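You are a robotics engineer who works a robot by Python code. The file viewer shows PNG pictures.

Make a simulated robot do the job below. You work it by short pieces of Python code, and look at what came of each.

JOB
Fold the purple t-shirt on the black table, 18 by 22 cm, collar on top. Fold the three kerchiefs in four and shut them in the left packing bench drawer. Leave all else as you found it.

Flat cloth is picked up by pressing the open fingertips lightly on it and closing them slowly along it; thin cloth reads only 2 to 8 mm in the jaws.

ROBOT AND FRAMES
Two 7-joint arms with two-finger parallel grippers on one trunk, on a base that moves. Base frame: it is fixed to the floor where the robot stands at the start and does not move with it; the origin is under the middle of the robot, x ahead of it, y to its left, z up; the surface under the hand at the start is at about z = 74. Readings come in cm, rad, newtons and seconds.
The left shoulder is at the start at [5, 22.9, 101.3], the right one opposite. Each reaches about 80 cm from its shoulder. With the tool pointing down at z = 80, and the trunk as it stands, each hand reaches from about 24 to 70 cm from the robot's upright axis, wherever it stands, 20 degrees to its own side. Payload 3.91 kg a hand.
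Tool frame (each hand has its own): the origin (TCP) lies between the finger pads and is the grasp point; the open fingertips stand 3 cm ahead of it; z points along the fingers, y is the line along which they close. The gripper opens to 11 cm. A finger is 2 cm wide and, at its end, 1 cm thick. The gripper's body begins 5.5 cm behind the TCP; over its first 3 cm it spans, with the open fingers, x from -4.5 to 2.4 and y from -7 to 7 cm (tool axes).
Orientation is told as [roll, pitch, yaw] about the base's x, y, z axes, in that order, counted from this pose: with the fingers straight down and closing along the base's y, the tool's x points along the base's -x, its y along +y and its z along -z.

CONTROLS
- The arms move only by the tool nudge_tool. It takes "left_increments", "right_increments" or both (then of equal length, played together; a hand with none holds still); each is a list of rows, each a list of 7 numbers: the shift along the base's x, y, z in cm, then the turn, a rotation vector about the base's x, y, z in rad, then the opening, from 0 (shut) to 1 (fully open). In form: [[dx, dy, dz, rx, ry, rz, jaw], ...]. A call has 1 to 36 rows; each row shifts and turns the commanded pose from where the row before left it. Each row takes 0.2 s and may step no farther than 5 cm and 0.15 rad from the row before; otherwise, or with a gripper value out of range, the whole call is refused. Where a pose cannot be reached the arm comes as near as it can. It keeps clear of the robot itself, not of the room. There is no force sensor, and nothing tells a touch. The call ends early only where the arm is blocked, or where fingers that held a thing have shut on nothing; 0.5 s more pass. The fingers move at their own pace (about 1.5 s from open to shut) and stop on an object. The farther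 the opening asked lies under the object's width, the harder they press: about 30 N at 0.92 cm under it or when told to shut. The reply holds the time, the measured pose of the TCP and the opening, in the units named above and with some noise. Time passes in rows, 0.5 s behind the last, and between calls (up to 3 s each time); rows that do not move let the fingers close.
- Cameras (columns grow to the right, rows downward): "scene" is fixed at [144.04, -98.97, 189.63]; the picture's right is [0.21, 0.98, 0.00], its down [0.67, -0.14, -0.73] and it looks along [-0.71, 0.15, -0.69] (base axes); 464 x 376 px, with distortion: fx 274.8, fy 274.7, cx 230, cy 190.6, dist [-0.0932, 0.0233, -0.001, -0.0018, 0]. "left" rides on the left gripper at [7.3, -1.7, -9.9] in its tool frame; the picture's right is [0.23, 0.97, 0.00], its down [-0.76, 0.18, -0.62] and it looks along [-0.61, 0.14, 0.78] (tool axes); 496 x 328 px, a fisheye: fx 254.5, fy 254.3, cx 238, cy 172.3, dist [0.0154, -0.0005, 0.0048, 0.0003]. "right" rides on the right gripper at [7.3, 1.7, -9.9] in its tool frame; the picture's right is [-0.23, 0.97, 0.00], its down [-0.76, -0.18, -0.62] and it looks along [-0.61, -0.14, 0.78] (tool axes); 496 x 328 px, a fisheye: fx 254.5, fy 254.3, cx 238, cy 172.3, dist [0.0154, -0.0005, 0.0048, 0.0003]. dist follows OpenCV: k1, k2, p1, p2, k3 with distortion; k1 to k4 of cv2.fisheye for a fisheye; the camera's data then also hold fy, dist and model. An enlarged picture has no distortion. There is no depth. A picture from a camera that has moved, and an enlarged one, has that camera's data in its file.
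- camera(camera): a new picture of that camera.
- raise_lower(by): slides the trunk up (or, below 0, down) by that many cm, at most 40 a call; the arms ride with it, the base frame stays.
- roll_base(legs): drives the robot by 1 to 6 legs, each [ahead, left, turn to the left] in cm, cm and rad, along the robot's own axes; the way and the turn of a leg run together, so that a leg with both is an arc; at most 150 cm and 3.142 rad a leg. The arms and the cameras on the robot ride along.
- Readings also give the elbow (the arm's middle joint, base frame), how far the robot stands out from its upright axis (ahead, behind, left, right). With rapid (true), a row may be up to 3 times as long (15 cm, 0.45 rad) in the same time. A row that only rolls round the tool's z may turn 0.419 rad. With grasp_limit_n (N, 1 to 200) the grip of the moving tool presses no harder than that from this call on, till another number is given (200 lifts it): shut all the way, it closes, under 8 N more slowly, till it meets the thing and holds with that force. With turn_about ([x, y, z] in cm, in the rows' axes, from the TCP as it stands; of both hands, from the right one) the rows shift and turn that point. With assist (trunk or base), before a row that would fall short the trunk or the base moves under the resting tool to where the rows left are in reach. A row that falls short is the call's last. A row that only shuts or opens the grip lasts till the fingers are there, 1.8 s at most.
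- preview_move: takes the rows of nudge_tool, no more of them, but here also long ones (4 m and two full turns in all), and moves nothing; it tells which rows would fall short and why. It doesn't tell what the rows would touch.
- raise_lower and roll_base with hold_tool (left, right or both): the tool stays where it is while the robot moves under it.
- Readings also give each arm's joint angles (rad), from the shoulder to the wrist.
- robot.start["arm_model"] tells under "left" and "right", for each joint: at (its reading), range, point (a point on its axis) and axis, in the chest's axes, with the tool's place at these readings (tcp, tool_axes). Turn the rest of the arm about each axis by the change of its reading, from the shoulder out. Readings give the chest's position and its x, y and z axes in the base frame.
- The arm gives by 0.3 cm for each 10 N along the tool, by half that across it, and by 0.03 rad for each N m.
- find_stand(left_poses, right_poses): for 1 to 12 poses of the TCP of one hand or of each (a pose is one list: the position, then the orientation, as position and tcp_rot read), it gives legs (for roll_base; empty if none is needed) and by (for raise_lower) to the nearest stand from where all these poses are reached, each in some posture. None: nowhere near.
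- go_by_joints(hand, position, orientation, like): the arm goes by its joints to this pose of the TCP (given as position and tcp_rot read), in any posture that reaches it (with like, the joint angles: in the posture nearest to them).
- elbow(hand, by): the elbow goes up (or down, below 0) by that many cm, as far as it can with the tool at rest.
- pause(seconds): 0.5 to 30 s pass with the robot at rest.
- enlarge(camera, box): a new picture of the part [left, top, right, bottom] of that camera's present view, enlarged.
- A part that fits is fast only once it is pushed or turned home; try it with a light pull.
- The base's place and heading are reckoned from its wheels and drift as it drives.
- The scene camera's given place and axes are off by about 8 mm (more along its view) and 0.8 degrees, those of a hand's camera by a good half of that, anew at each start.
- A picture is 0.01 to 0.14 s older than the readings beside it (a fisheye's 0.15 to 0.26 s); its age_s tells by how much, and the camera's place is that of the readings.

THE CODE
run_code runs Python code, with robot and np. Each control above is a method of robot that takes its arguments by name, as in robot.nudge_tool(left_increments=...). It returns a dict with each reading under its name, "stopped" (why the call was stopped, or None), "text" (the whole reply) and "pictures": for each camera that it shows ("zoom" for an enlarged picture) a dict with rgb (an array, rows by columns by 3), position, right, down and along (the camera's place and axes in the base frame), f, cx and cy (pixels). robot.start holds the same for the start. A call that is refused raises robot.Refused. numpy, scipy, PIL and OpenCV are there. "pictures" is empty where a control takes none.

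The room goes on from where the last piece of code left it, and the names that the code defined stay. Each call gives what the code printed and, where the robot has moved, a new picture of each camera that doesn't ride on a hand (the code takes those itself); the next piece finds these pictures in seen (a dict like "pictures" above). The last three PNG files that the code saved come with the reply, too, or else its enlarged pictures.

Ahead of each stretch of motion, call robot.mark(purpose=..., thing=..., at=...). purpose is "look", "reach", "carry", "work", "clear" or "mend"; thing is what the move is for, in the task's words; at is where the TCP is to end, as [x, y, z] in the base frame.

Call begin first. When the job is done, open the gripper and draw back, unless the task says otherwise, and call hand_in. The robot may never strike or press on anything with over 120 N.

Request:
begin()

```text
The code runs in /workdir/runs/start0.
time: 0.0
left_position: [45.81, 3.71, 98.34]
left_tcp_rot: [-0.002, -0.003, 0.003]
left_grip_width: 10.99
left_joint angles: [1.948, 0.312, -1.573, 1.478, -1.225, 1.712, -1.95]
left_elbow: [32.99, 30.49, 112.4]
right_position: [44.44, -36.9, 98.14]
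right_tcp_rot: [0.005, 0.002, -0.007]
right_grip_width: 10.99
right_joint angles: [-0.483, 2.25, 0.536, 1.628, 2.164, -1.491, 0.38]
right_elbow: [15.9, -46.41, 118.4]
trunk travel left (down, up): [-23.3, 27.0]
robot x, y, heading: [-0.02, -0.2, 0.002]
stands out: [50.0, 30.0, 36.0, 53.0]
chest position: [-0.01, -0.0, 101.29]
chest axes: [[1.0, 0.0, 0.0], [0.0, 1.0, 0.0], [0.0, 0.0, 1.0]]
at 0 s; pictures: scene
```

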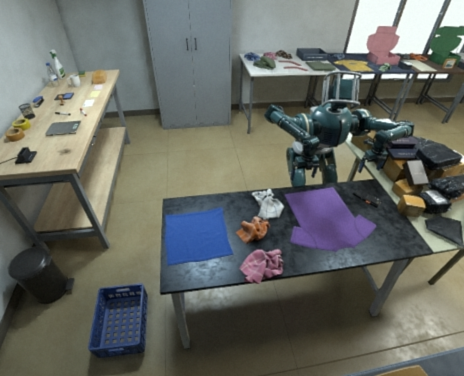

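```python
import json
from PIL import Image
print(robot.start.keys())
print(robot.start['text'] if 'text' in robot.start else '')
print(robot.start['arm_model'])
def save(p,name):
    Image.fromarray(np.asarray(p['rgb']).astype(np.uint8)).save(name)
r=robot.enlarge(camera='scene',box=[150,160,440,310]); save(r['pictures']['zoom'],'z1.png')
print({k:v for k,v in r['pictures']['zoom'].items() if k!='rgb'}, r['pictures']['zoom']['rgb'].shape)
r=robot.camera(camera='left'); save(r['pictures']['left'],'l.png')
print({k:v for k,v in r['pictures']['left'].items() if k!='rgb'})
r=robot.camera(camera='right'); save(r['pictures']['right'],'r.png')
print({k:v for k,v in r['pictures']['right'].items() if k!='rgb'})
print(r['text'])
```

```text
dict_keys(['stopped', 'text', 'time', 'left_position', 'left_tcp_rot', 'left_grip_width', 'left_joint angles', 'left_elbow', 'right_position', 'right_tcp_rot', 'right_grip_width', 'right_joint angles', 'right_elbow', 'trunk travel left (down, up)', 'robot x, y, heading', 'stands out', 'chest position', 'chest axes', 'pictures', 'arm_model'])
time: 0.0
left_position: [45.81, 3.71, 98.34]
left_tcp_rot: [-0.002, -0.003, 0.003]
left_grip_width: 10.99
left_joint angles: [1.948, 0.312, -1.573, 1.478, -1.225, 1.712, -1.95]
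left_elbow: [32.99, 30.49, 112.4]
right_position: [44.44, -36.9, 98.14]
right_tcp_rot: [0.005, 0.002, -0.007]
right_grip_width: 10.99
right_joint angles: [-0.483, 2.25, 0.536, 1.628, 2.164, -1.491, 0.38]
right_elbow: [15.9, -46.41, 118.4]
trunk travel left (down, up): [-23.3, 27.0]
robot x, y, heading: [-0.02, -0.2, 0.002]
stands out: [50.0, 30.0, 36.0, 53.0]
chest position: [-0.01, -0.0, 101.29]
chest axes: [[1.0, 0.0, 0.0], [0.0, 1.0, 0.0], [0.0, 0.0, 1.0]]
{'left': {'at': [1.94709, 0.31294, -1.57219, 1.47812, -1.22522, 1.71164, -1.94883], 'range': [[-1.15192, 2.96706], [-0.40143, 2.56563], [-2.56563, 2.56563], [0.03491, 2.51327], [-2.86234, 2.86234], [-2.00713, 2.00713], [-3.00197, 3.00197]], 'point': [[5.0, 16.46, 0.0], [5.0, 22.9, 0.0], [13.23, 25.76, 3.25], [33.0, 30.54, 11.06], [38.24, 22.51, 13.12], [45.74, 3.76, 16.05], [45.76, 3.75, 10.55]], 'axis': [[0.0, -1.0, 0.0], [-0.3675, 0.0, 0.93], [-0.8849, -0.3079, -0.3496], [0.3671, 0.0013, -0.9302], [-0.3674, 0.9189, -0.1437], [0.9284, 0.3717, 0.0027], [-0.0038, 0.0021, 1.0]], 'slides': [False, False, False, False, False, False, False], 'tcp': [45.81, 3.72, -2.95], 'tool_axes': [[-1.0, -0.0028, -0.0038], [-0.0028, 1.0, -0.0021], [0.0038, -0.0021, -1.0]]}, 'right': {'at': [-0.48293, 2.24938, 0.53512, 1.62769, 2.16351, -1.49121, 0.38013], 'range': [[-1.15192, 2.96706], [-0.40143, 2.56563], [-2.56563, 2.56563], [0.03491, 2.51327], [-2.86234, 2.86234], [-2.00713, 2.00713], [-3.00197, 3.00197]], 'point': [[5.0, -16.46, 0.0], [5.0, -22.9, 0.0], [7.71, -30.14, 5.17], [15.93, -46.39, 17.14], [25.53, -44.42, 17.48], [44.46, -37.0, 15.86], [44.45, -36.97, 10.36]], 'axis': [[0.0, -1.0, 0.0], [-0.8856, 0.0, 0.4644], [0.2915, -0.7785, 0.5559], [-0.1405, 0.54, 0.8299], [0.9281, 0.3638, -0.0795], [0.3645, -0.9312, -0.0055], [-0.002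, 0.0051, -1.0]], 'slides': [False, False, False, False, False, False, False], 'tcp': [44.42, -36.9, -3.14], 'tool_axes': [[-1.0, 0.007, 0.0021], [0.007, 1.0, 0.0051], [-0.002, 0.0051, -1.0]]}}
{'position': array([144.04, -98.97, 189.63]), 'right': array([0.209 , 0.9779, 0.    ]), 'down': array([ 0.6707, -0.1434, -0.7277]), 'along': array([-0.7116,  0.1521, -0.6859]), 'f': 414.2, 'cx': 123.4, 'cy': 117.4, 'age_s': 0.066} (380, 464, 3)
{'position': array([ 38.35,   1.98, 108.19]), 'right': array([-0.2306,  0.973 , -0.0015]), 'down': array([0.759 , 0.1808, 0.6255]), 'along': array([ 0.6089,  0.143 , -0.7803]), 'f': 254.5, 'cx': 238.0, 'cy': 172.3, 'fy': 254.3, 'dist': array([ 0.0154, -0.0005,  0.0048,  0.0003]), 'model': 'fisheye', 'age_s': 0.239}
{'position': array([ 37.13, -35.16, 108.03]), 'right': array([0.2331, 0.9724, 0.0055]), 'down': array([ 0.7621, -0.1862,  0.6201]), 'along': array([ 0.604 , -0.1404, -0.7845]), 'f': 254.5, 'cx': 238.0, 'cy': 172.3, 'fy': 254.3, 'dist': array([ 0.0154, -0.0005,  0.0048,  0.0003]), 'model': 'fisheye', 'age_s': 0.193}
taken
at 0 s; pictures: z1.png, l.png, r.png
```

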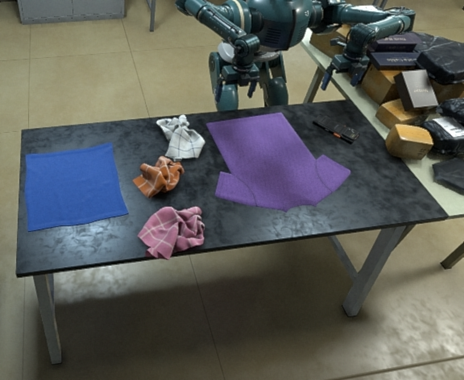

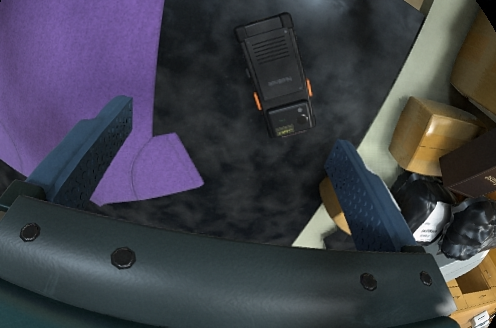

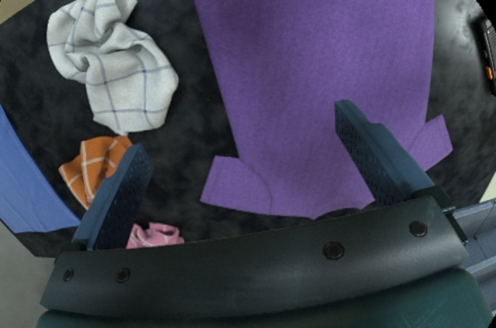

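```python
def zoom(box,name,cam='scene',scale=2):
    r=robot.enlarge(camera=cam,box=box); p=r['pictures']['zoom']
    im=Image.fromarray(np.asarray(p['rgb']).astype(np.uint8))
    im=im.resize((im.width*scale,im.height*scale),Image.LANCZOS); im.save(name); return p
p=zoom([0,40,170,260],'z1.png')
p=zoom([230,20,464,180],'z2.png')
p=zoom([330,110,464,376],'z3.png')
```

```text
at 0 s; pictures: z1.png, z2.png, z3.png
```

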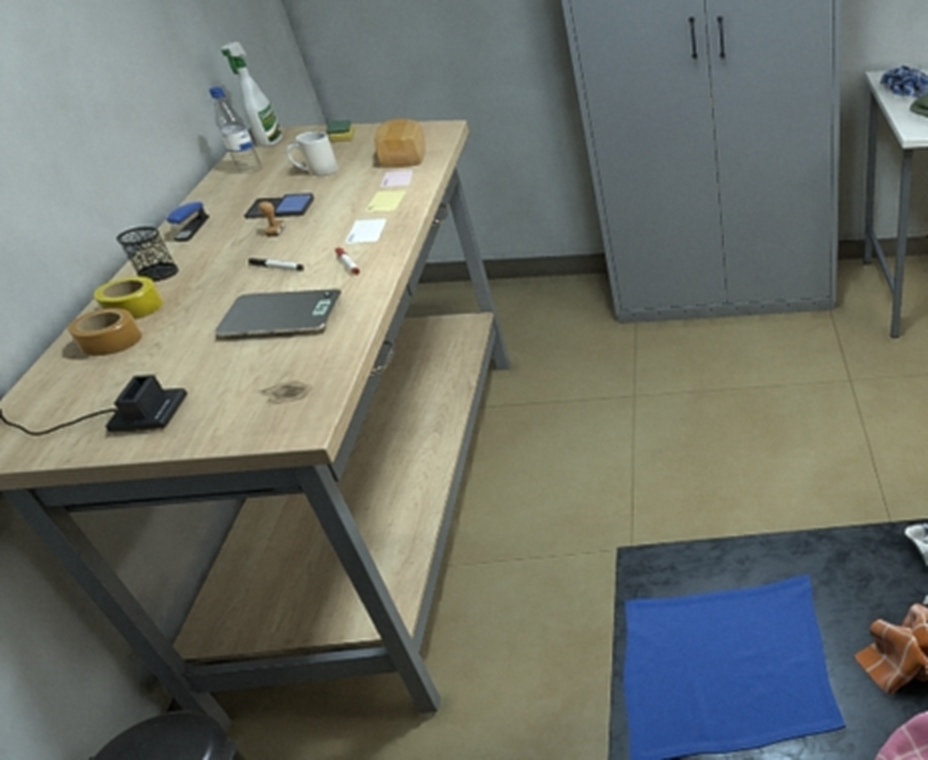

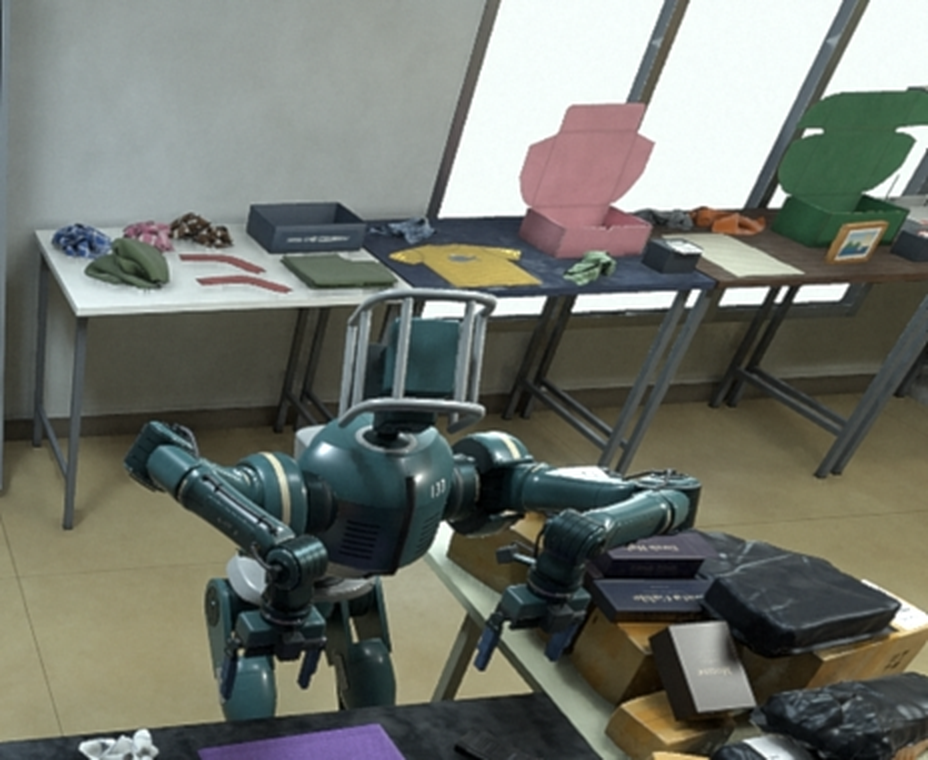

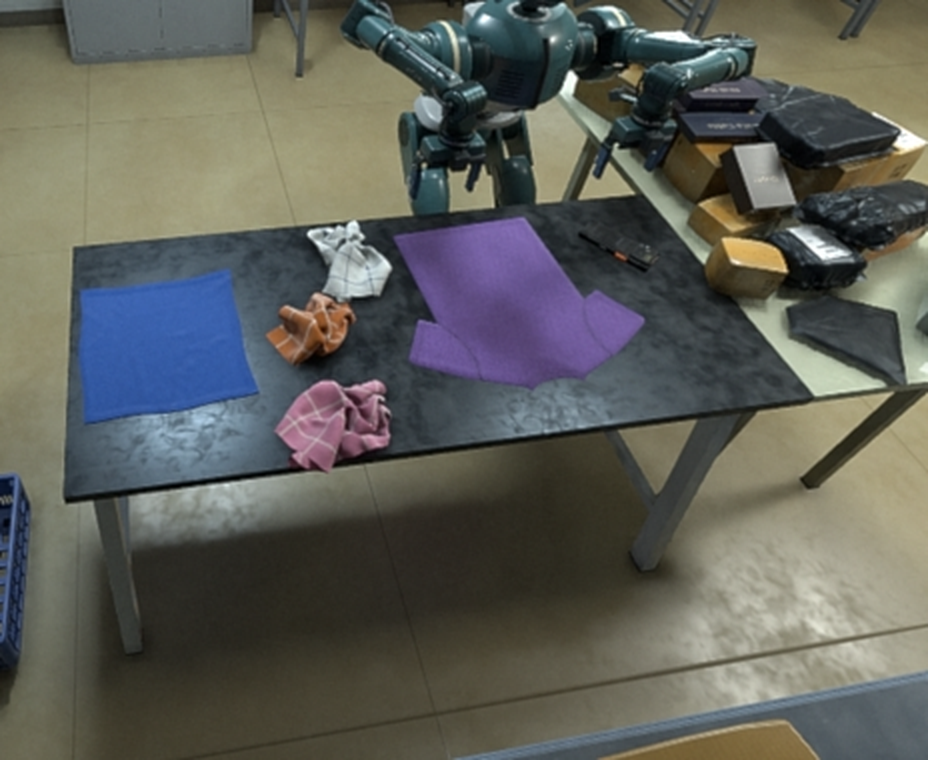

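```python
p1=zoom([225,180,305,290],'z1.png')
p2=zoom([275,175,385,260],'z2.png')
p3=zoom([155,195,245,275],'z3.png')
for p in (p1,p2,p3): print({k:v for k,v in p.items() if k!='rgb'})
```

```text
{'position': array([144.04, -98.97, 189.63]), 'right': array([0.209 , 0.9779, 0.    ]), 'down': array([ 0.6707, -0.1434, -0.7277]), 'along': array([-0.7116,  0.1521, -0.6859]), 'f': 930.2, 'cx': 110.7, 'cy': 36.2, 'age_s': 0.066}
{'position': array([144.04, -98.97, 189.63]), 'right': array([0.209 , 0.9779, 0.    ]), 'down': array([ 0.6707, -0.1434, -0.7277]), 'along': array([-0.7116,  0.1521, -0.6859]), 'f': 1099.1, 'cx': -180.8, 'cy': 77.7, 'age_s': 0.066}
{'position': array([144.04, -98.97, 189.63]), 'right': array([0.209 , 0.9779, 0.    ]), 'down': array([ 0.6707, -0.1434, -0.7277]), 'along': array([-0.7116,  0.1521, -0.6859]), 'f': 1284.2, 'cx': 374.1, 'cy': -20.7, 'age_s': 0.066}
at 0 s; pictures: z1.png, z2.png, z3.png
```

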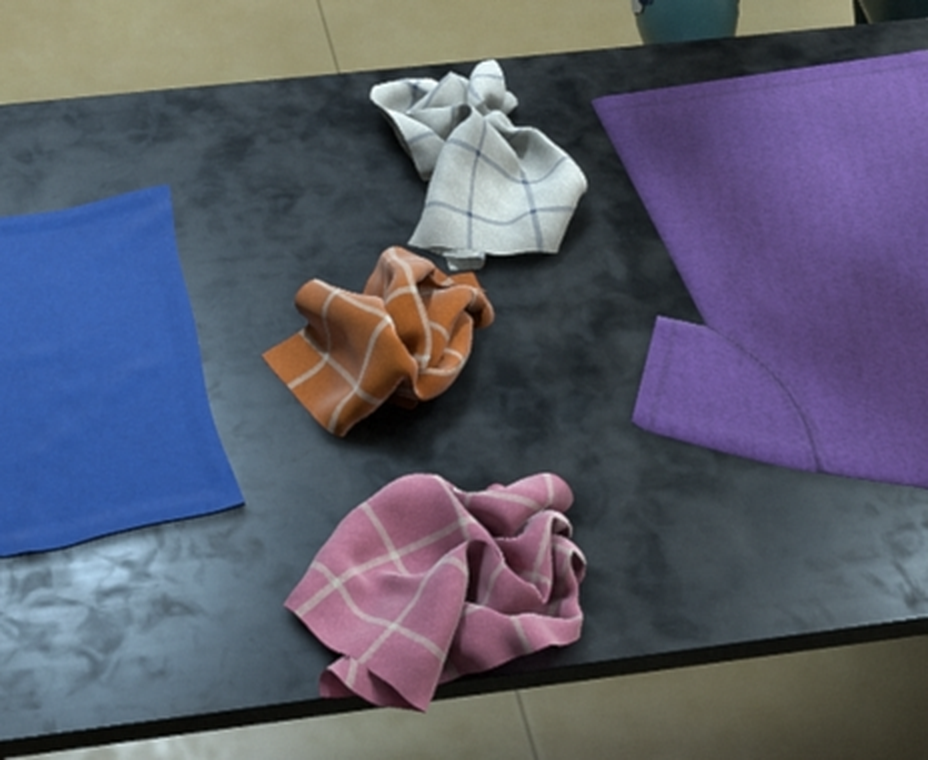

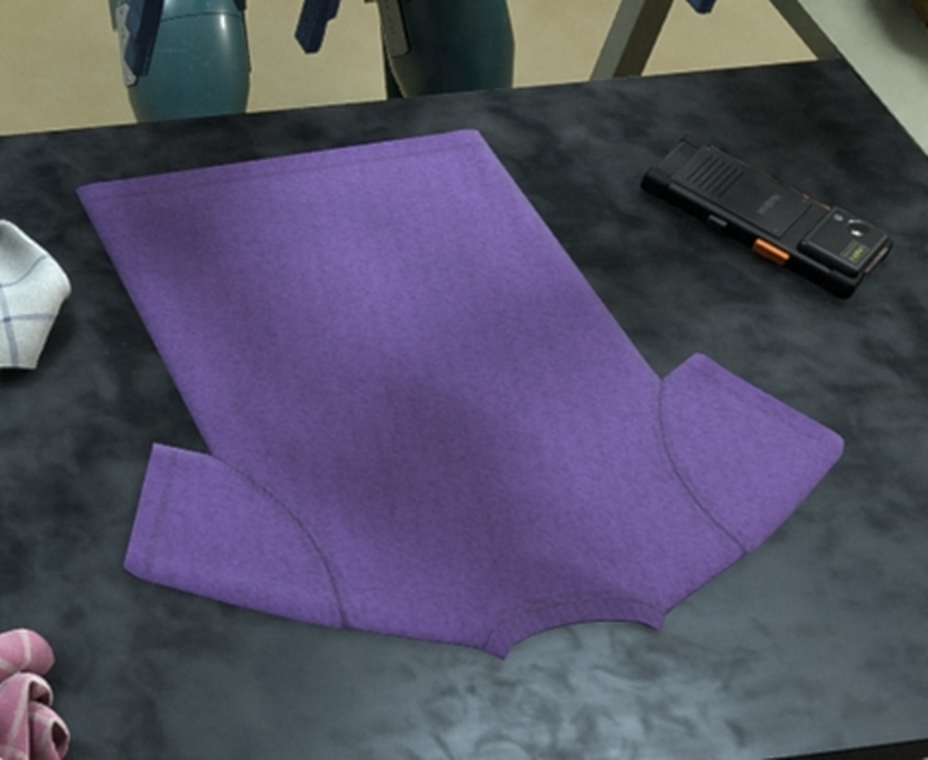

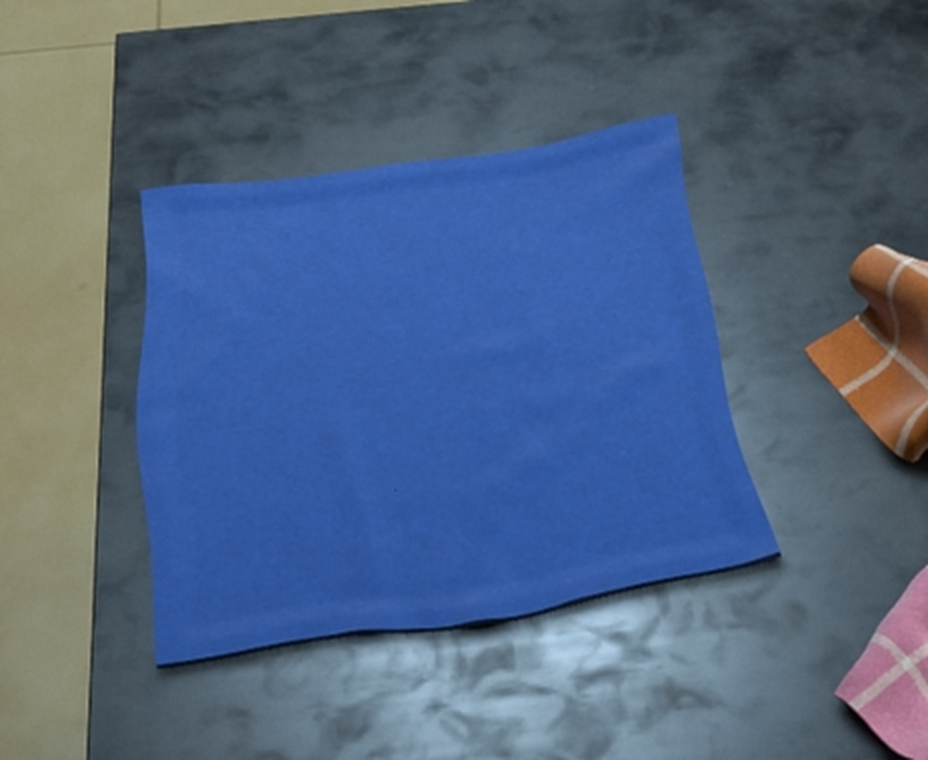

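```python
import cv2
from scipy.spatial.transform import Rotation as Rot
def proj(p,P):
    P=np.asarray(P,float); d=P-np.asarray(p['position'])
    x=d@np.asarray(p['right']); y=d@np.asarray(p['down']); z=d@np.asarray(p['along'])
    fx=p['f']; fy=p.get('fy',fx)
    if p.get('model')=='fisheye':
        rr=np.sqrt(x*x+y*y)+1e-12; th=np.arctan2(rr,z); k=p['dist']
        td=th*(1+k[0]*th**2+k[1]*th**4+k[2]*th**6+k[3]*th**8)
        u=fx*td*x/rr+p['cx']; v=fy*td*y/rr+p['cy']
        u=np.where(th<1.5,u,-1e4)
    else:
        zz=np.where(z>1e-6,z,1e-6); a=x/zz; b=y/zz
        if p.get('dist') is not None and len(p['dist'])==5:
            k1,k2,p1,p2,k3=p['dist']; r2=a*a+b*b; g=1+k1*r2+k2*r2**2+k3*r2**3
            a,b=a*g+2*p1*a*b+p2*(r2+2*a*a), b*g+p1*(r2+2*b*b)+2*p2*a*b
        u=fx*a+p['cx']; v=fy*b+p['cy']
    return np.stack([u,v],-1)
def ray(p,u,v):
    fx=p['f']; fy=p.get('fy',fx)
    a=(u-p['cx'])/fx; b=(v-p['cy'])/fy
    if p.get('model')=='fisheye':
        td=np.hypot(a,b)+1e-12; k=p['dist']; th=td
        for _ in range(20): th=td/(1+k[0]*th**2+k[1]*th**4+k[2]*th**6+k[3]*th**8)
        c=np.array([np.sin(th)*a/td,np.sin(th)*b/td,np.cos(th)])
    else:
        if p.get('dist') is not None and len(p['dist'])==5:
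            q=cv2.undistortPoints(np.array([[[a,b]]],float),np.eye(3),np.array(p['dist'],float))[0,0]; a,b=q
        c=np.array([a,b,1.])
    d=c[0]*np.asarray(p['right'])+c[1]*np.asarray(p['down'])+c[2]*np.asarray(p['along'])
    return d/np.linalg.norm(d)
def onz(p,u,v,z=74):
    d=ray(p,u,v); o=np.asarray(p['position']); return o+d*(z-o[2])/d[2]
def tri(obs):
    A=np.zeros((3,3)); b=np.zeros(3)
    for p,u,v in obs:
        d=ray(p,u,v); M=np.eye(3)-np.outer(d,d); A+=M; b+=M@np.asarray(p['position'])
    X=np.linalg.solve(A,b)
    return X,[float(np.linalg.norm(np.cross(X-np.asarray(p['position']),ray(p,u,v)))) for p,u,v in obs]
def ortho(p,xr,yr,z=74,s=10,name=None,grid=5,pts=None):
    # top view: up = +x, left = +y
    xs=np.arange(xr[1],xr[0],-1/s); ys=np.arange(yr[1],yr[0],-1/s)
    X,Y=np.meshgrid(xs,ys,indexing='ij')
    uv=proj(p,np.stack([X,Y,np.full_like(X,z)],-1)).astype(np.float32)
    im=cv2.remap(np.asarray(p['rgb']).astype(np.uint8),uv[...,0],uv[...,1],cv2.INTER_CUBIC)
    raw=im.copy()
    if grid:
        ov=im.copy()
        for x in range(int(np.ceil(xr[0]/grid))*grid,int(xr[1])+1,grid):
            r=int(round((xr[1]-x)*s)); cv2.line(ov,(0,r),(im.shape[1],r),(255,255,0),1)
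        for y in range(int(np.ceil(yr[0]/grid))*grid,int(yr[1])+1,grid):
            c=int(round((yr[1]-y)*s)); cv2.line(ov,(c,0),(c,im.shape[0]),(255,255,0),1)
        im=cv2.addWeighted(ov,0.22,im,0.78,0)
        for x in range(int(np.ceil(xr[0]/grid))*grid,int(xr[1])+1,grid):
            r=int(round((xr[1]-x)*s)); cv2.putText(im,str(x),(2,r+4),0,0.4,(255,255,0),1)
        for y in range(int(np.ceil(yr[0]/grid))*grid,int(yr[1])+1,grid):
            c=int(round((yr[1]-y)*s)); cv2.putText(im,str(y),(c-12,12),0,0.4,(255,255,0),1)
    if pts is not None:
        for q in pts: cv2.circle(im,(int(round((yr[1]-q[1])*s)),int(round((xr[1]-q[0])*s))),4,(255,0,0),1)
    if name: Image.fromarray(im).save(name)
    return im if name else raw
pz=robot.enlarge(camera='scene',box=[150,160,440,310])['pictures']['zoom']
ortho(pz,(15,105),(-135,35),s=7,name='o1.png',grid=10)
pl=robot.camera(camera='left')['pictures']['left']; pr=robot.camera(camera='right')['pictures']['right']
ortho(pl,(15,105),(-70,35),s=8,name='o2.png',grid=10)
ortho(pr,(15,105),(-95,10),s=8,name='o3.png',grid=10)
pl0,pr0=pl,pr
```

```text
at 0 s; pictures: o1.png, o2.png, o3.png
```

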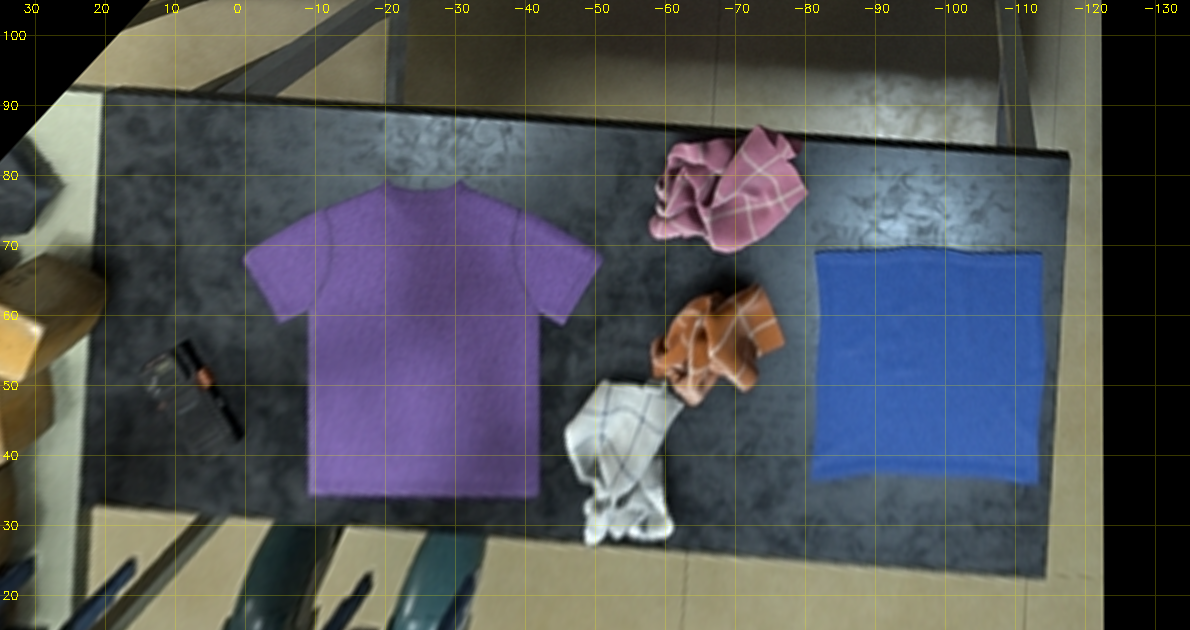

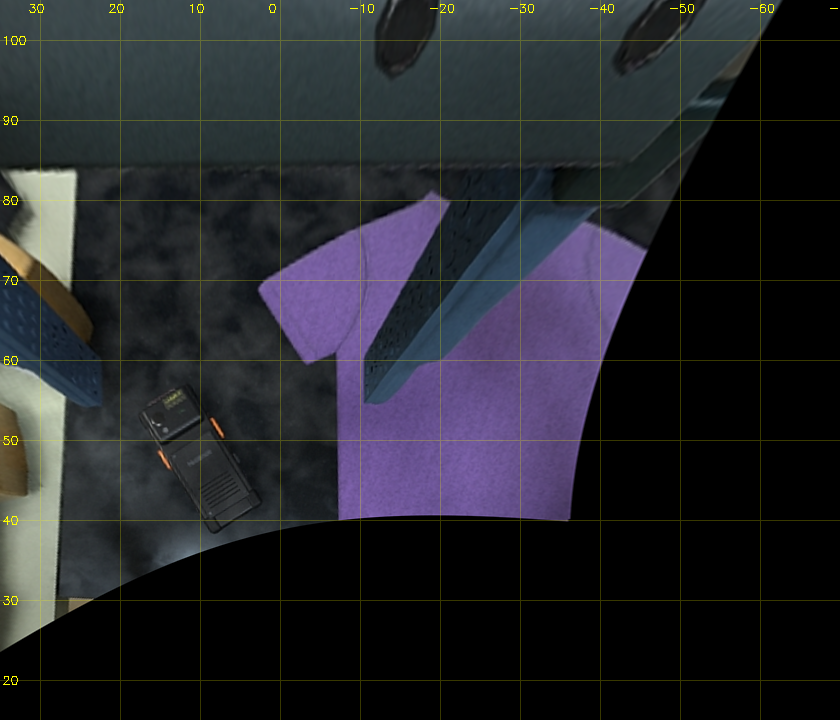

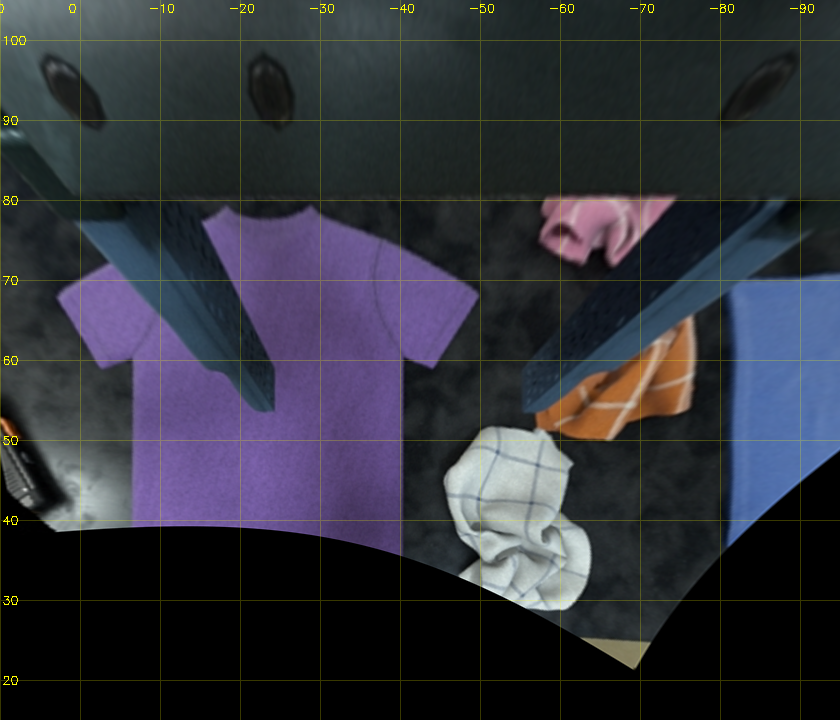

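```python
p1=zoom([310,222,372,262],'z1.png')
p2=zoom([40,90,130,190],'z2.png')
p3=zoom([255,80,400,200],'z3.png')
```

```text
at 0 s; pictures: z1.png, z2.png, z3.png
```

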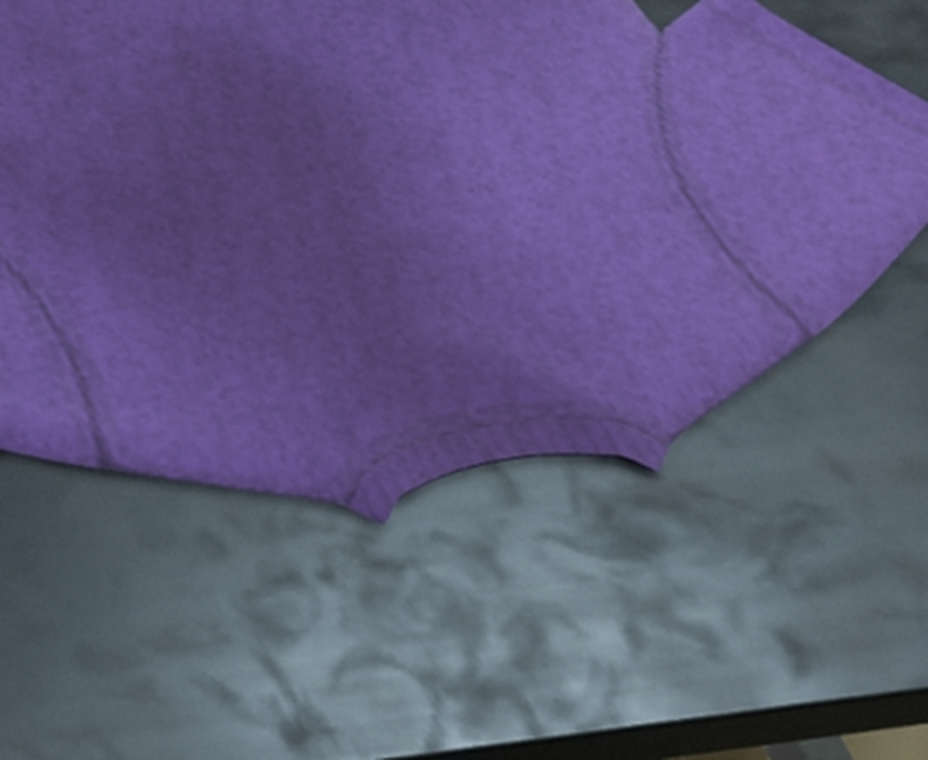

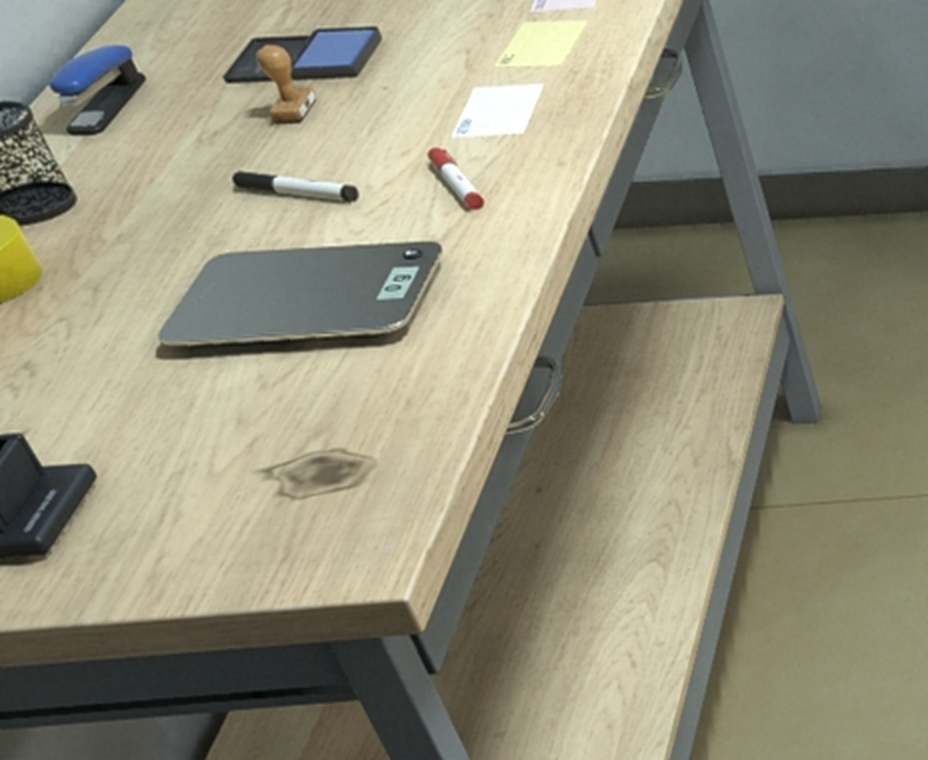

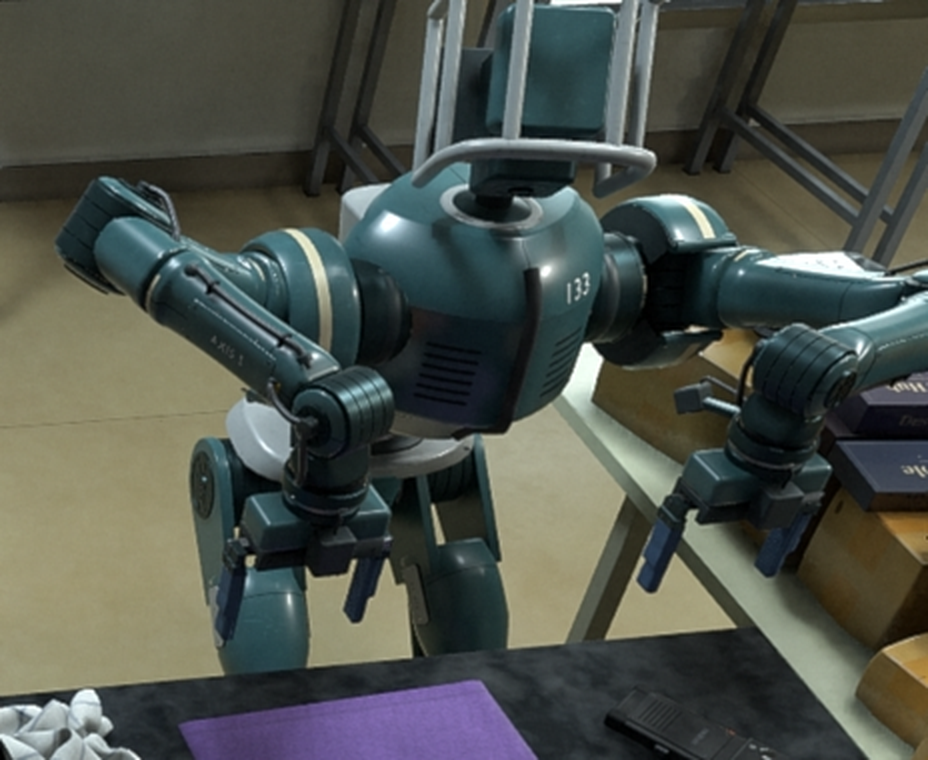

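```python
def big(p,name,box=None,scale=2):
    im=Image.fromarray(np.asarray(p['rgb']).astype(np.uint8))
    if box: im=im.crop(box)
    im.resize((int(im.width*scale),int(im.height*scale)),Image.LANCZOS).save(name)
def purple(im):
    im=im.astype(int); return (im[...,2]-im[...,1]>18)&(im[...,0]-im[...,1]>8)
ps=robot.enlarge(camera='scene',box=[275,175,385,260])['pictures']['zoom']
ortho(ps,(28,85),(-55,8),s=14,name='o1.png')
ortho(pl0,(28,85),(-55,8),s=14,name='o2.png')
ortho(pr0,(28,85),(-55,8),s=14,name='o3.png')
print(robot.find_stand(left_poses=[[36.5,-39,77,0,0,0],[67,1,77,0,0,0],[76,-16,77,0,0,0]],right_poses=[[67,-48,77,0,0,0],[36.5,-8,77,0,0,0],[76,-31,77,0,0,0]]))
```

```text
{'stopped': None, 'text': 'legs: None\nby: None', 'legs': None, 'by': None, 'pictures': {}}
at 0 s; pictures: scene, o1.png, o2.png, o3.png
```

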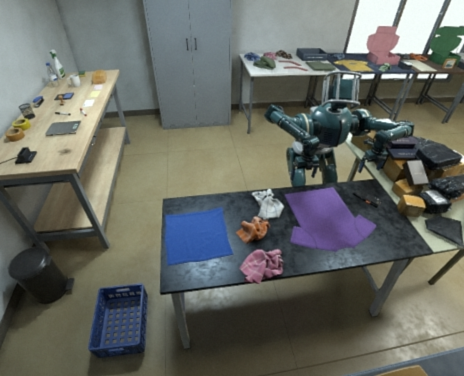

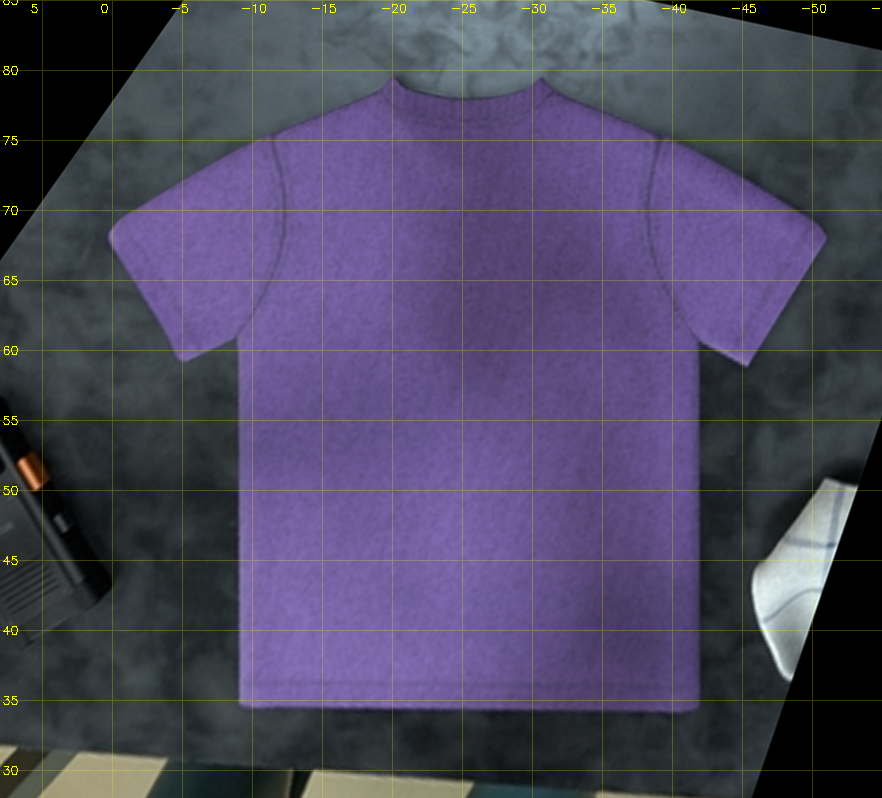

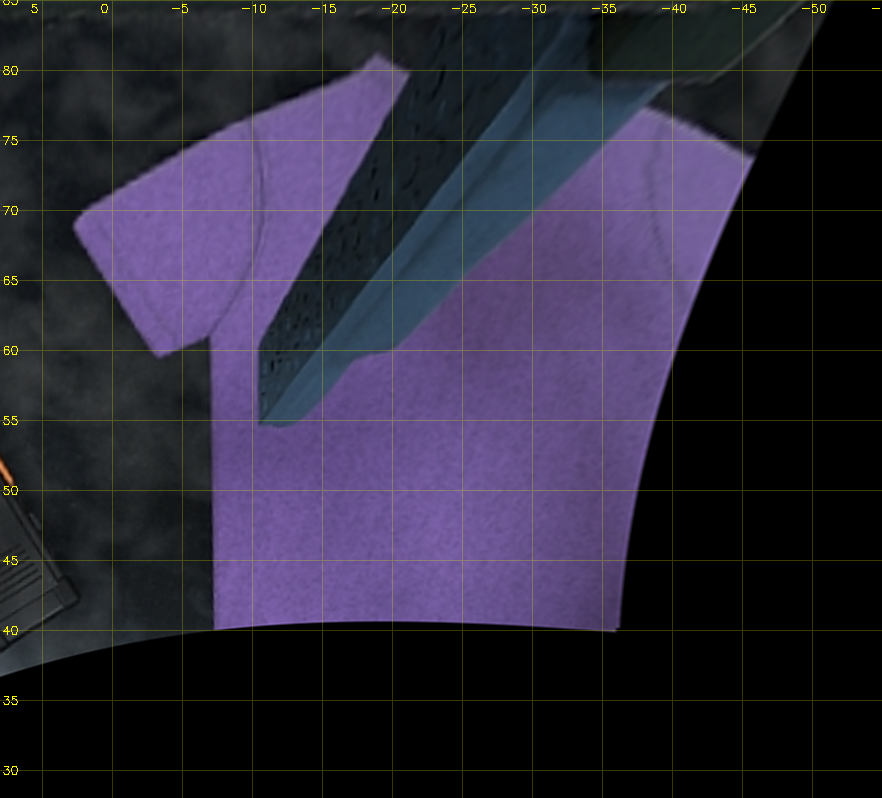

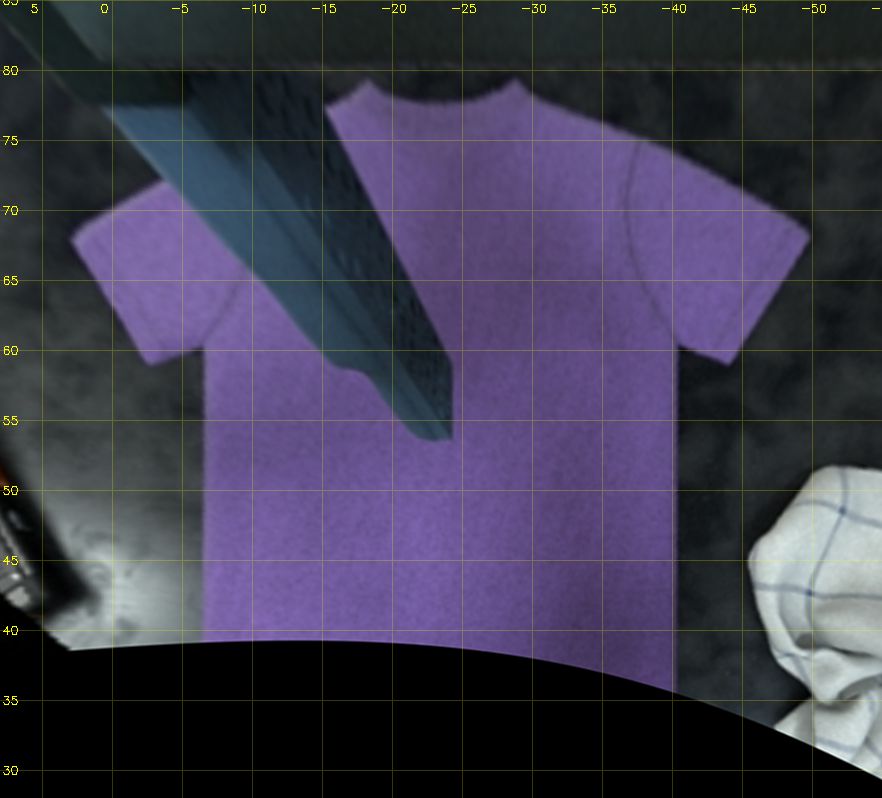

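```python
R0=np.array([[-1,0,0],[0,1,0],[0,0,-1.]])
def toolR(rpy): return Rot.from_euler('xyz',rpy).as_matrix()@R0
def st(r,h): return np.array(r[h+'_position']),toolR(r[h+'_tcp_rot']),r[h+'_grip_width']
def tips(r,h):
    p,R,w=st(r,h); out=[]
    for s in (-1,1):
        for (a,b) in ((-1,0),(1,0),(1,1),(-1,1)):
            out.append(p+R@np.array([a,s*(w/2+b),3.]))
    return np.array(out)
def overlay(p,P,name,scale=2,box=None):
    im=np.asarray(p['rgb']).astype(np.uint8); im=cv2.resize(im,None,fx=scale,fy=scale,interpolation=cv2.INTER_CUBIC)
    for q in proj(p,P): cv2.circle(im,(int((q[0]+.5)*scale),int((q[1]+.5)*scale)),2,(255,0,0),-1)
    if box: im=im[box[1]*scale:box[3]*scale,box[0]*scale:box[2]*scale]
    Image.fromarray(im).save(name)
S=robot.start
overlay(pl0,tips(S,'left'),'o1.png',4,[80,70,400,220]); overlay(pr0,tips(S,'right'),'o2.png',4,[90,70,410,220])
pg=robot.enlarge(camera='scene',box=[295,140,390,190])['pictures']['zoom']
overlay(pg,np.vstack([tips(S,'left'),tips(S,'right')]),'o3.png',3,[0,100,464,300])
print(proj(pl0,tips(S,'left')).round(1),proj(pr0,tips(S,'right')).round(1))
```

```text
[[145.4 134.8]
 [146.7 105.1]
 [130.3 102.5]
 [130.2 132.2]
 [315.6 167.4]
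 [328.  142.4]
 [341.5 145.9]
 [328.6 170.1]] [[159.  166.7]
 [146.5 141.6]
 [133.1 145.1]
 [146.  169.5]
 [329.7 133.9]
 [328.4 103.9]
 [344.8 101.4]
 [345.  131.2]]
at 0 s; pictures: o1.png, o2.png, o3.png
```

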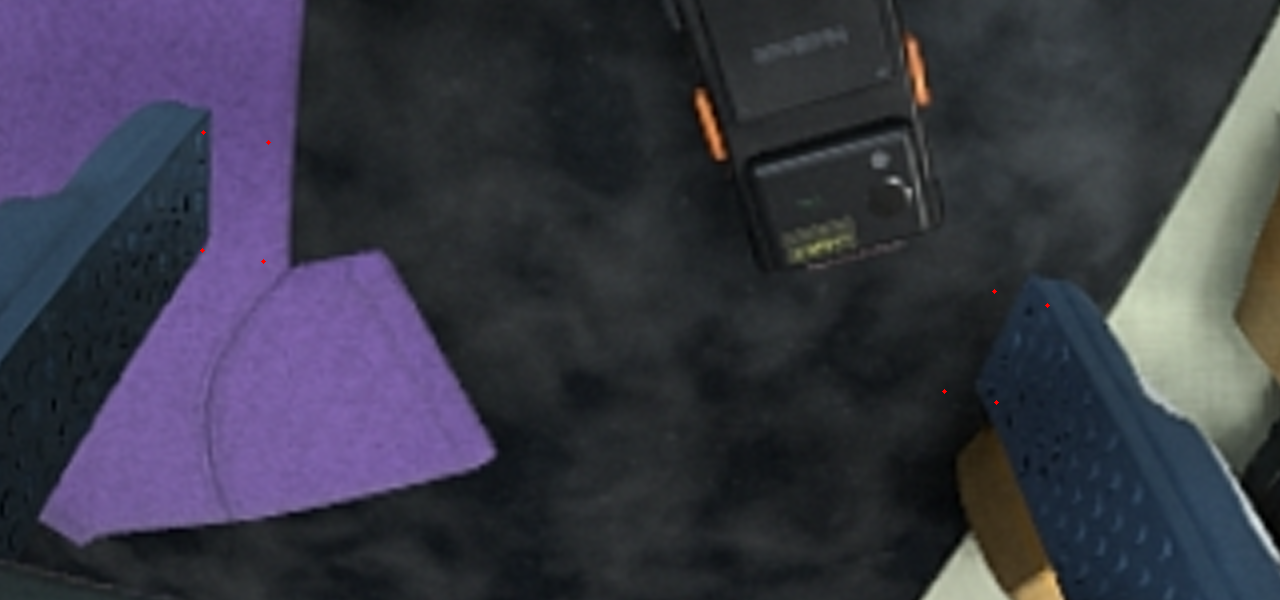

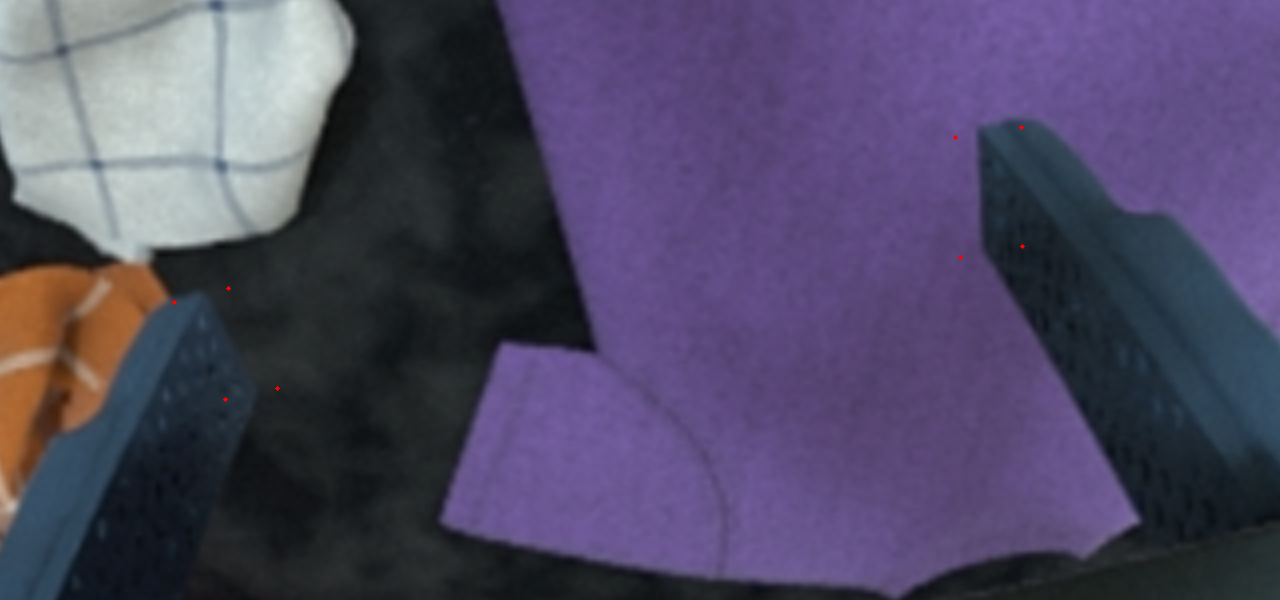

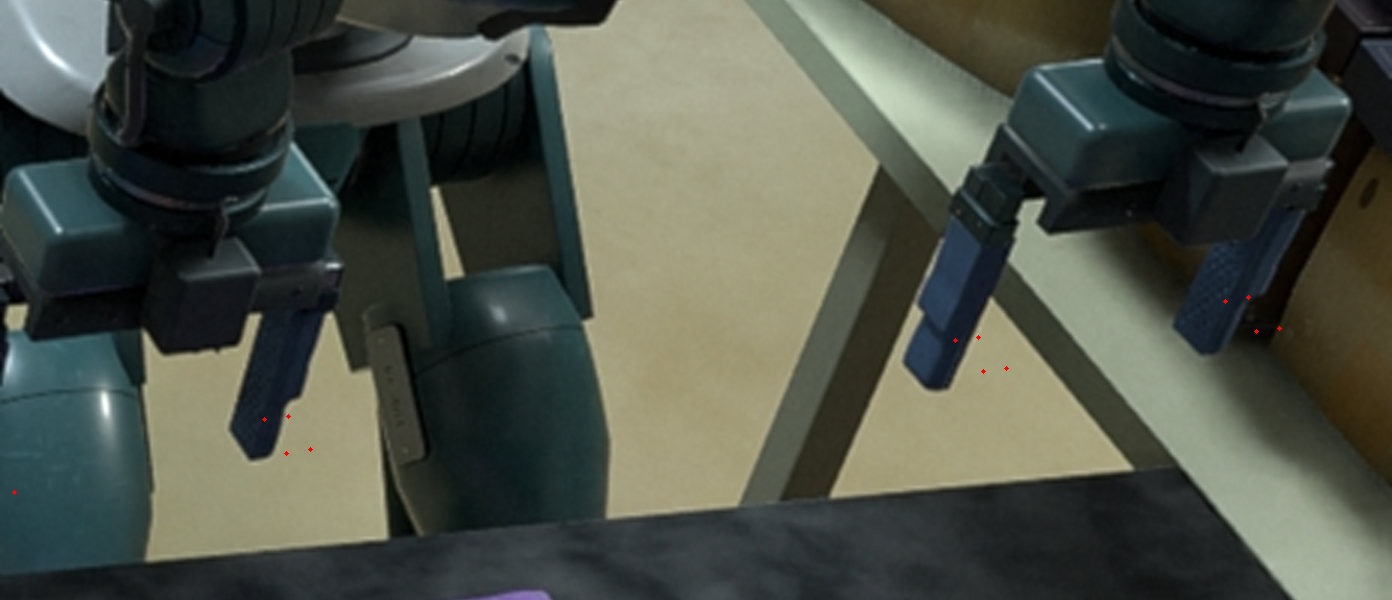

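```python
from scipy.optimize import least_squares
def adj(p,d):
    # d: shift in camera axes (right,down,along), rotvec in camera axes
    C=np.stack([p['right'],p['down'],p['along']],1)
    u,_,vt=np.linalg.svd(C); C=u@vt
    q=dict(p); q['position']=np.asarray(p['position'])+C@d[:3]
    C2=C@Rot.from_rotvec(d[3:6]).as_matrix()
    q['right'],q['down'],q['along']=C2[:,0],C2[:,1],C2[:,2]; return q
def o2w(c,r): return np.array([85-r/14,8-c/14,74.])
sc={'Lt':(108,236),'Ll':(181,361),'La':(238,337),'Lc':(395,77),'Rc':(541,77),'Rt':(827,238),'Rl':(747,367),'Ra':(699,341),'hL':(239,707),'hR':(699,712),'Ls':(272,135),'Rs':(660,139)}
lc={'Lt':(73,226),'Ll':(158,357),'La':(211,336),'Lc':(377,53),'Ls':(251,119),'Rs':(662,113)}
rc={'Lt':(71,238),'Ll':(149,365),'La':(204,348),'Lc':(369,79),'Rc':(516,78),'Rt':(810,236),'Rl':(730,365),'Ra':(677,345),'Rs':(641,140)}
names=list(sc)
OBS=[] # (cam, pic, name, uv, sigma)
for cam,p,D,sg in (('scene',ps,sc,1.0),('left',pl0,lc,0.7),('right',pr0,rc,0.7)):
    for n,(c,r) in D.items(): OBS.append((cam,p,n,proj(p,o2w(c,r)),sg))
TIP=[] # (cam,pic,hand,reading,(a,s,b),uv,sigma)
for (a,s,uv) in ((1,-1,(131.75,97)),(-1,-1,(131.5,131.25)),(1,1,(337.25,139.5)),(-1,1,(324,166.5))): TIP.append(('left',pl0,'left',S,(a,s,0),np.array(uv),1.0))
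for (a,s,uv) in ((1,-1,(140.25,142.5)),(-1,-1,(153.5,168.5)),(1,1,(334,101.5)),(-1,1,(335.5,132))): TIP.append(('right',pr0,'right',S,(a,s,0),np.array(uv),1.0))
f3=lambda u,v: np.array([u/3-.5,100+v/3-.5])
for h,k,uv in (('left',(1,-1,1),(905,362)),('left',(-1,-1,1),(925,389)),('left',(-1,-1,0),(950,386)),('left',(1,1,0),(1174,325)),('left',(-1,1,0),(1200,353)),('left',(-1,1,1),(1223,350)),('right',(1,1,0),(230,429)),('right',(-1,1,0),(250,460)),('right',(-1,1,1),(273,456))):
    TIP.append(('scene',pg,h,S,k,f3(*uv),1.2))
def unpack(x):
    return {'scene':x[0:6],'left':x[6:12],'right':x[12:18]},{'left':x[18:21],'right':x[21:24]},x[24],x[25:28],x[28:].reshape(-1,2)
def resid(x):
    D,T,tz,g,P=unpack(x); res=[]
    def cam(c,p):
        q=adj(p,D[c])
        if c!='scene': q['position']=q['position']+T[c]
        return q
    for c,p,n,uv,sg in OBS:
        res+=list((proj(cam(c,p),[*P[names.index(n)],tz])-uv)/sg)
    for c,p,h,r,(a,s,b),uv,sg in TIP:
        pp,R,w=st(r,h); X=pp+T[h]+R@np.array([a*(1+g[0]),s*(w/2+b+g[1]),3+g[2]])
        res+=list((proj(cam(c,p),X)-uv)/sg)
    res+=list(D['scene']/np.array([.8,.8,1.5,.012,.012,.012]))
    for c in ('left','right'): res+=list(D[c]/np.array([.45,.45,.9,.008,.008,.008]))+list(T[c]/0.25)
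    res+=[(tz-74.2)/0.5]+list(g/np.array([.1,.2,.15]))
    return np.array(res)
x0=np.concatenate([np.zeros(24),[74.2],np.zeros(3),np.array([o2w(*sc[n])[:2] for n in names]).ravel()])
sol=least_squares(resid,x0); D,T,tz,g,P=unpack(sol.x)
np.set_printoptions(precision=3,suppress=True,linewidth=150)
print(sol.cost,D,T,tz,g); print(dict(zip(names,P.round(2).tolist())))
print(np.sqrt(np.diag(np.linalg.inv(sol.jac.T@sol.jac)))[:28]); print(sol.fun.round(1))
```

```text
16.166012033544632 {'scene': array([ 0.226,  0.289, -1.339,  0.002,  0.006, -0.007]), 'left': array([ 0.197,  0.08 ,  1.59 ,  0.003, -0.006,  0.007]), 'right': array([-0.064, -0.157,  0.691, -0.009,  0.006,  0.003])} {'left': array([-0.088, -0.073, -0.144]), 'right': array([0.038, 0.061, 0.155])} 74.13953700109745 [-0.021  0.097 -0.058]
{'Lt': [68.28, 2.75], 'Ll': [59.32, -2.83], 'La': [60.73, -6.6], 'Lc': [79.87, -18.17], 'Rc': [79.89, -28.77], 'Rt': [68.44, -49.56], 'Rl': [59.22, -43.86], 'Ra': [60.81, -40.21], 'hL': [34.19, -6.86], 'hR': [34.16, -40.3], 'Ls': [75.57, -9.33], 'Rs': [75.52, -37.52]}
[0.616 0.632 1.111 0.004 0.004 0.003 0.072 0.113 0.178 0.005 0.004 0.003 0.069 0.116 0.181 0.005 0.004 0.003 0.199 0.222 0.186 0.199 0.205 0.184
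 0.257 0.022 0.056 0.137]
[ 0.6  0.4 -0.9  0.9  0.2 -1.4  0.3  0.1  0.2 -0.2  0.1  0.1 -0.2  0.9  0.2 -0.8  0.   0.   0.   0.  -0.7 -0.  -0.3  0.3 -0.3 -0.1  0.9  0.1 -0.4
 -0.  -0.8 -0.3  0.6  0.6 -0.4 -0.8 -0.4 -0.9 -0.3 -0.3  0.2  1.   0.5  0.1 -0.2  0.2 -0.1 -0.1  0.2 -0.7 -0.2  0.6  0.9  0.6 -0.   1.2  0.1 -0.4
  0.2 -0.5 -0.2 -0.2 -0.1 -0.3 -0.2 -0.8  0.3  0.3 -0.4  0.5 -1.1 -0.5  0.9  0.5  0.2  0.4 -0.5 -0.6  0.4 -0.1  0.2 -0.2 -0.1 -0.2  0.2  0.1  0.5
  0.3  0.3  0.4 -0.9  0.2  0.5 -0.6  0.4  0.2  1.8  0.4 -0.8  0.8 -0.4 -0.3 -0.6 -0.1 -0.3  0.8 -1.1  0.8  0.4  0.2  0.2  0.6 -0.1 -0.2  0.5 -0.4]
at 0 s; pictures: none, as the robot has not moved
```

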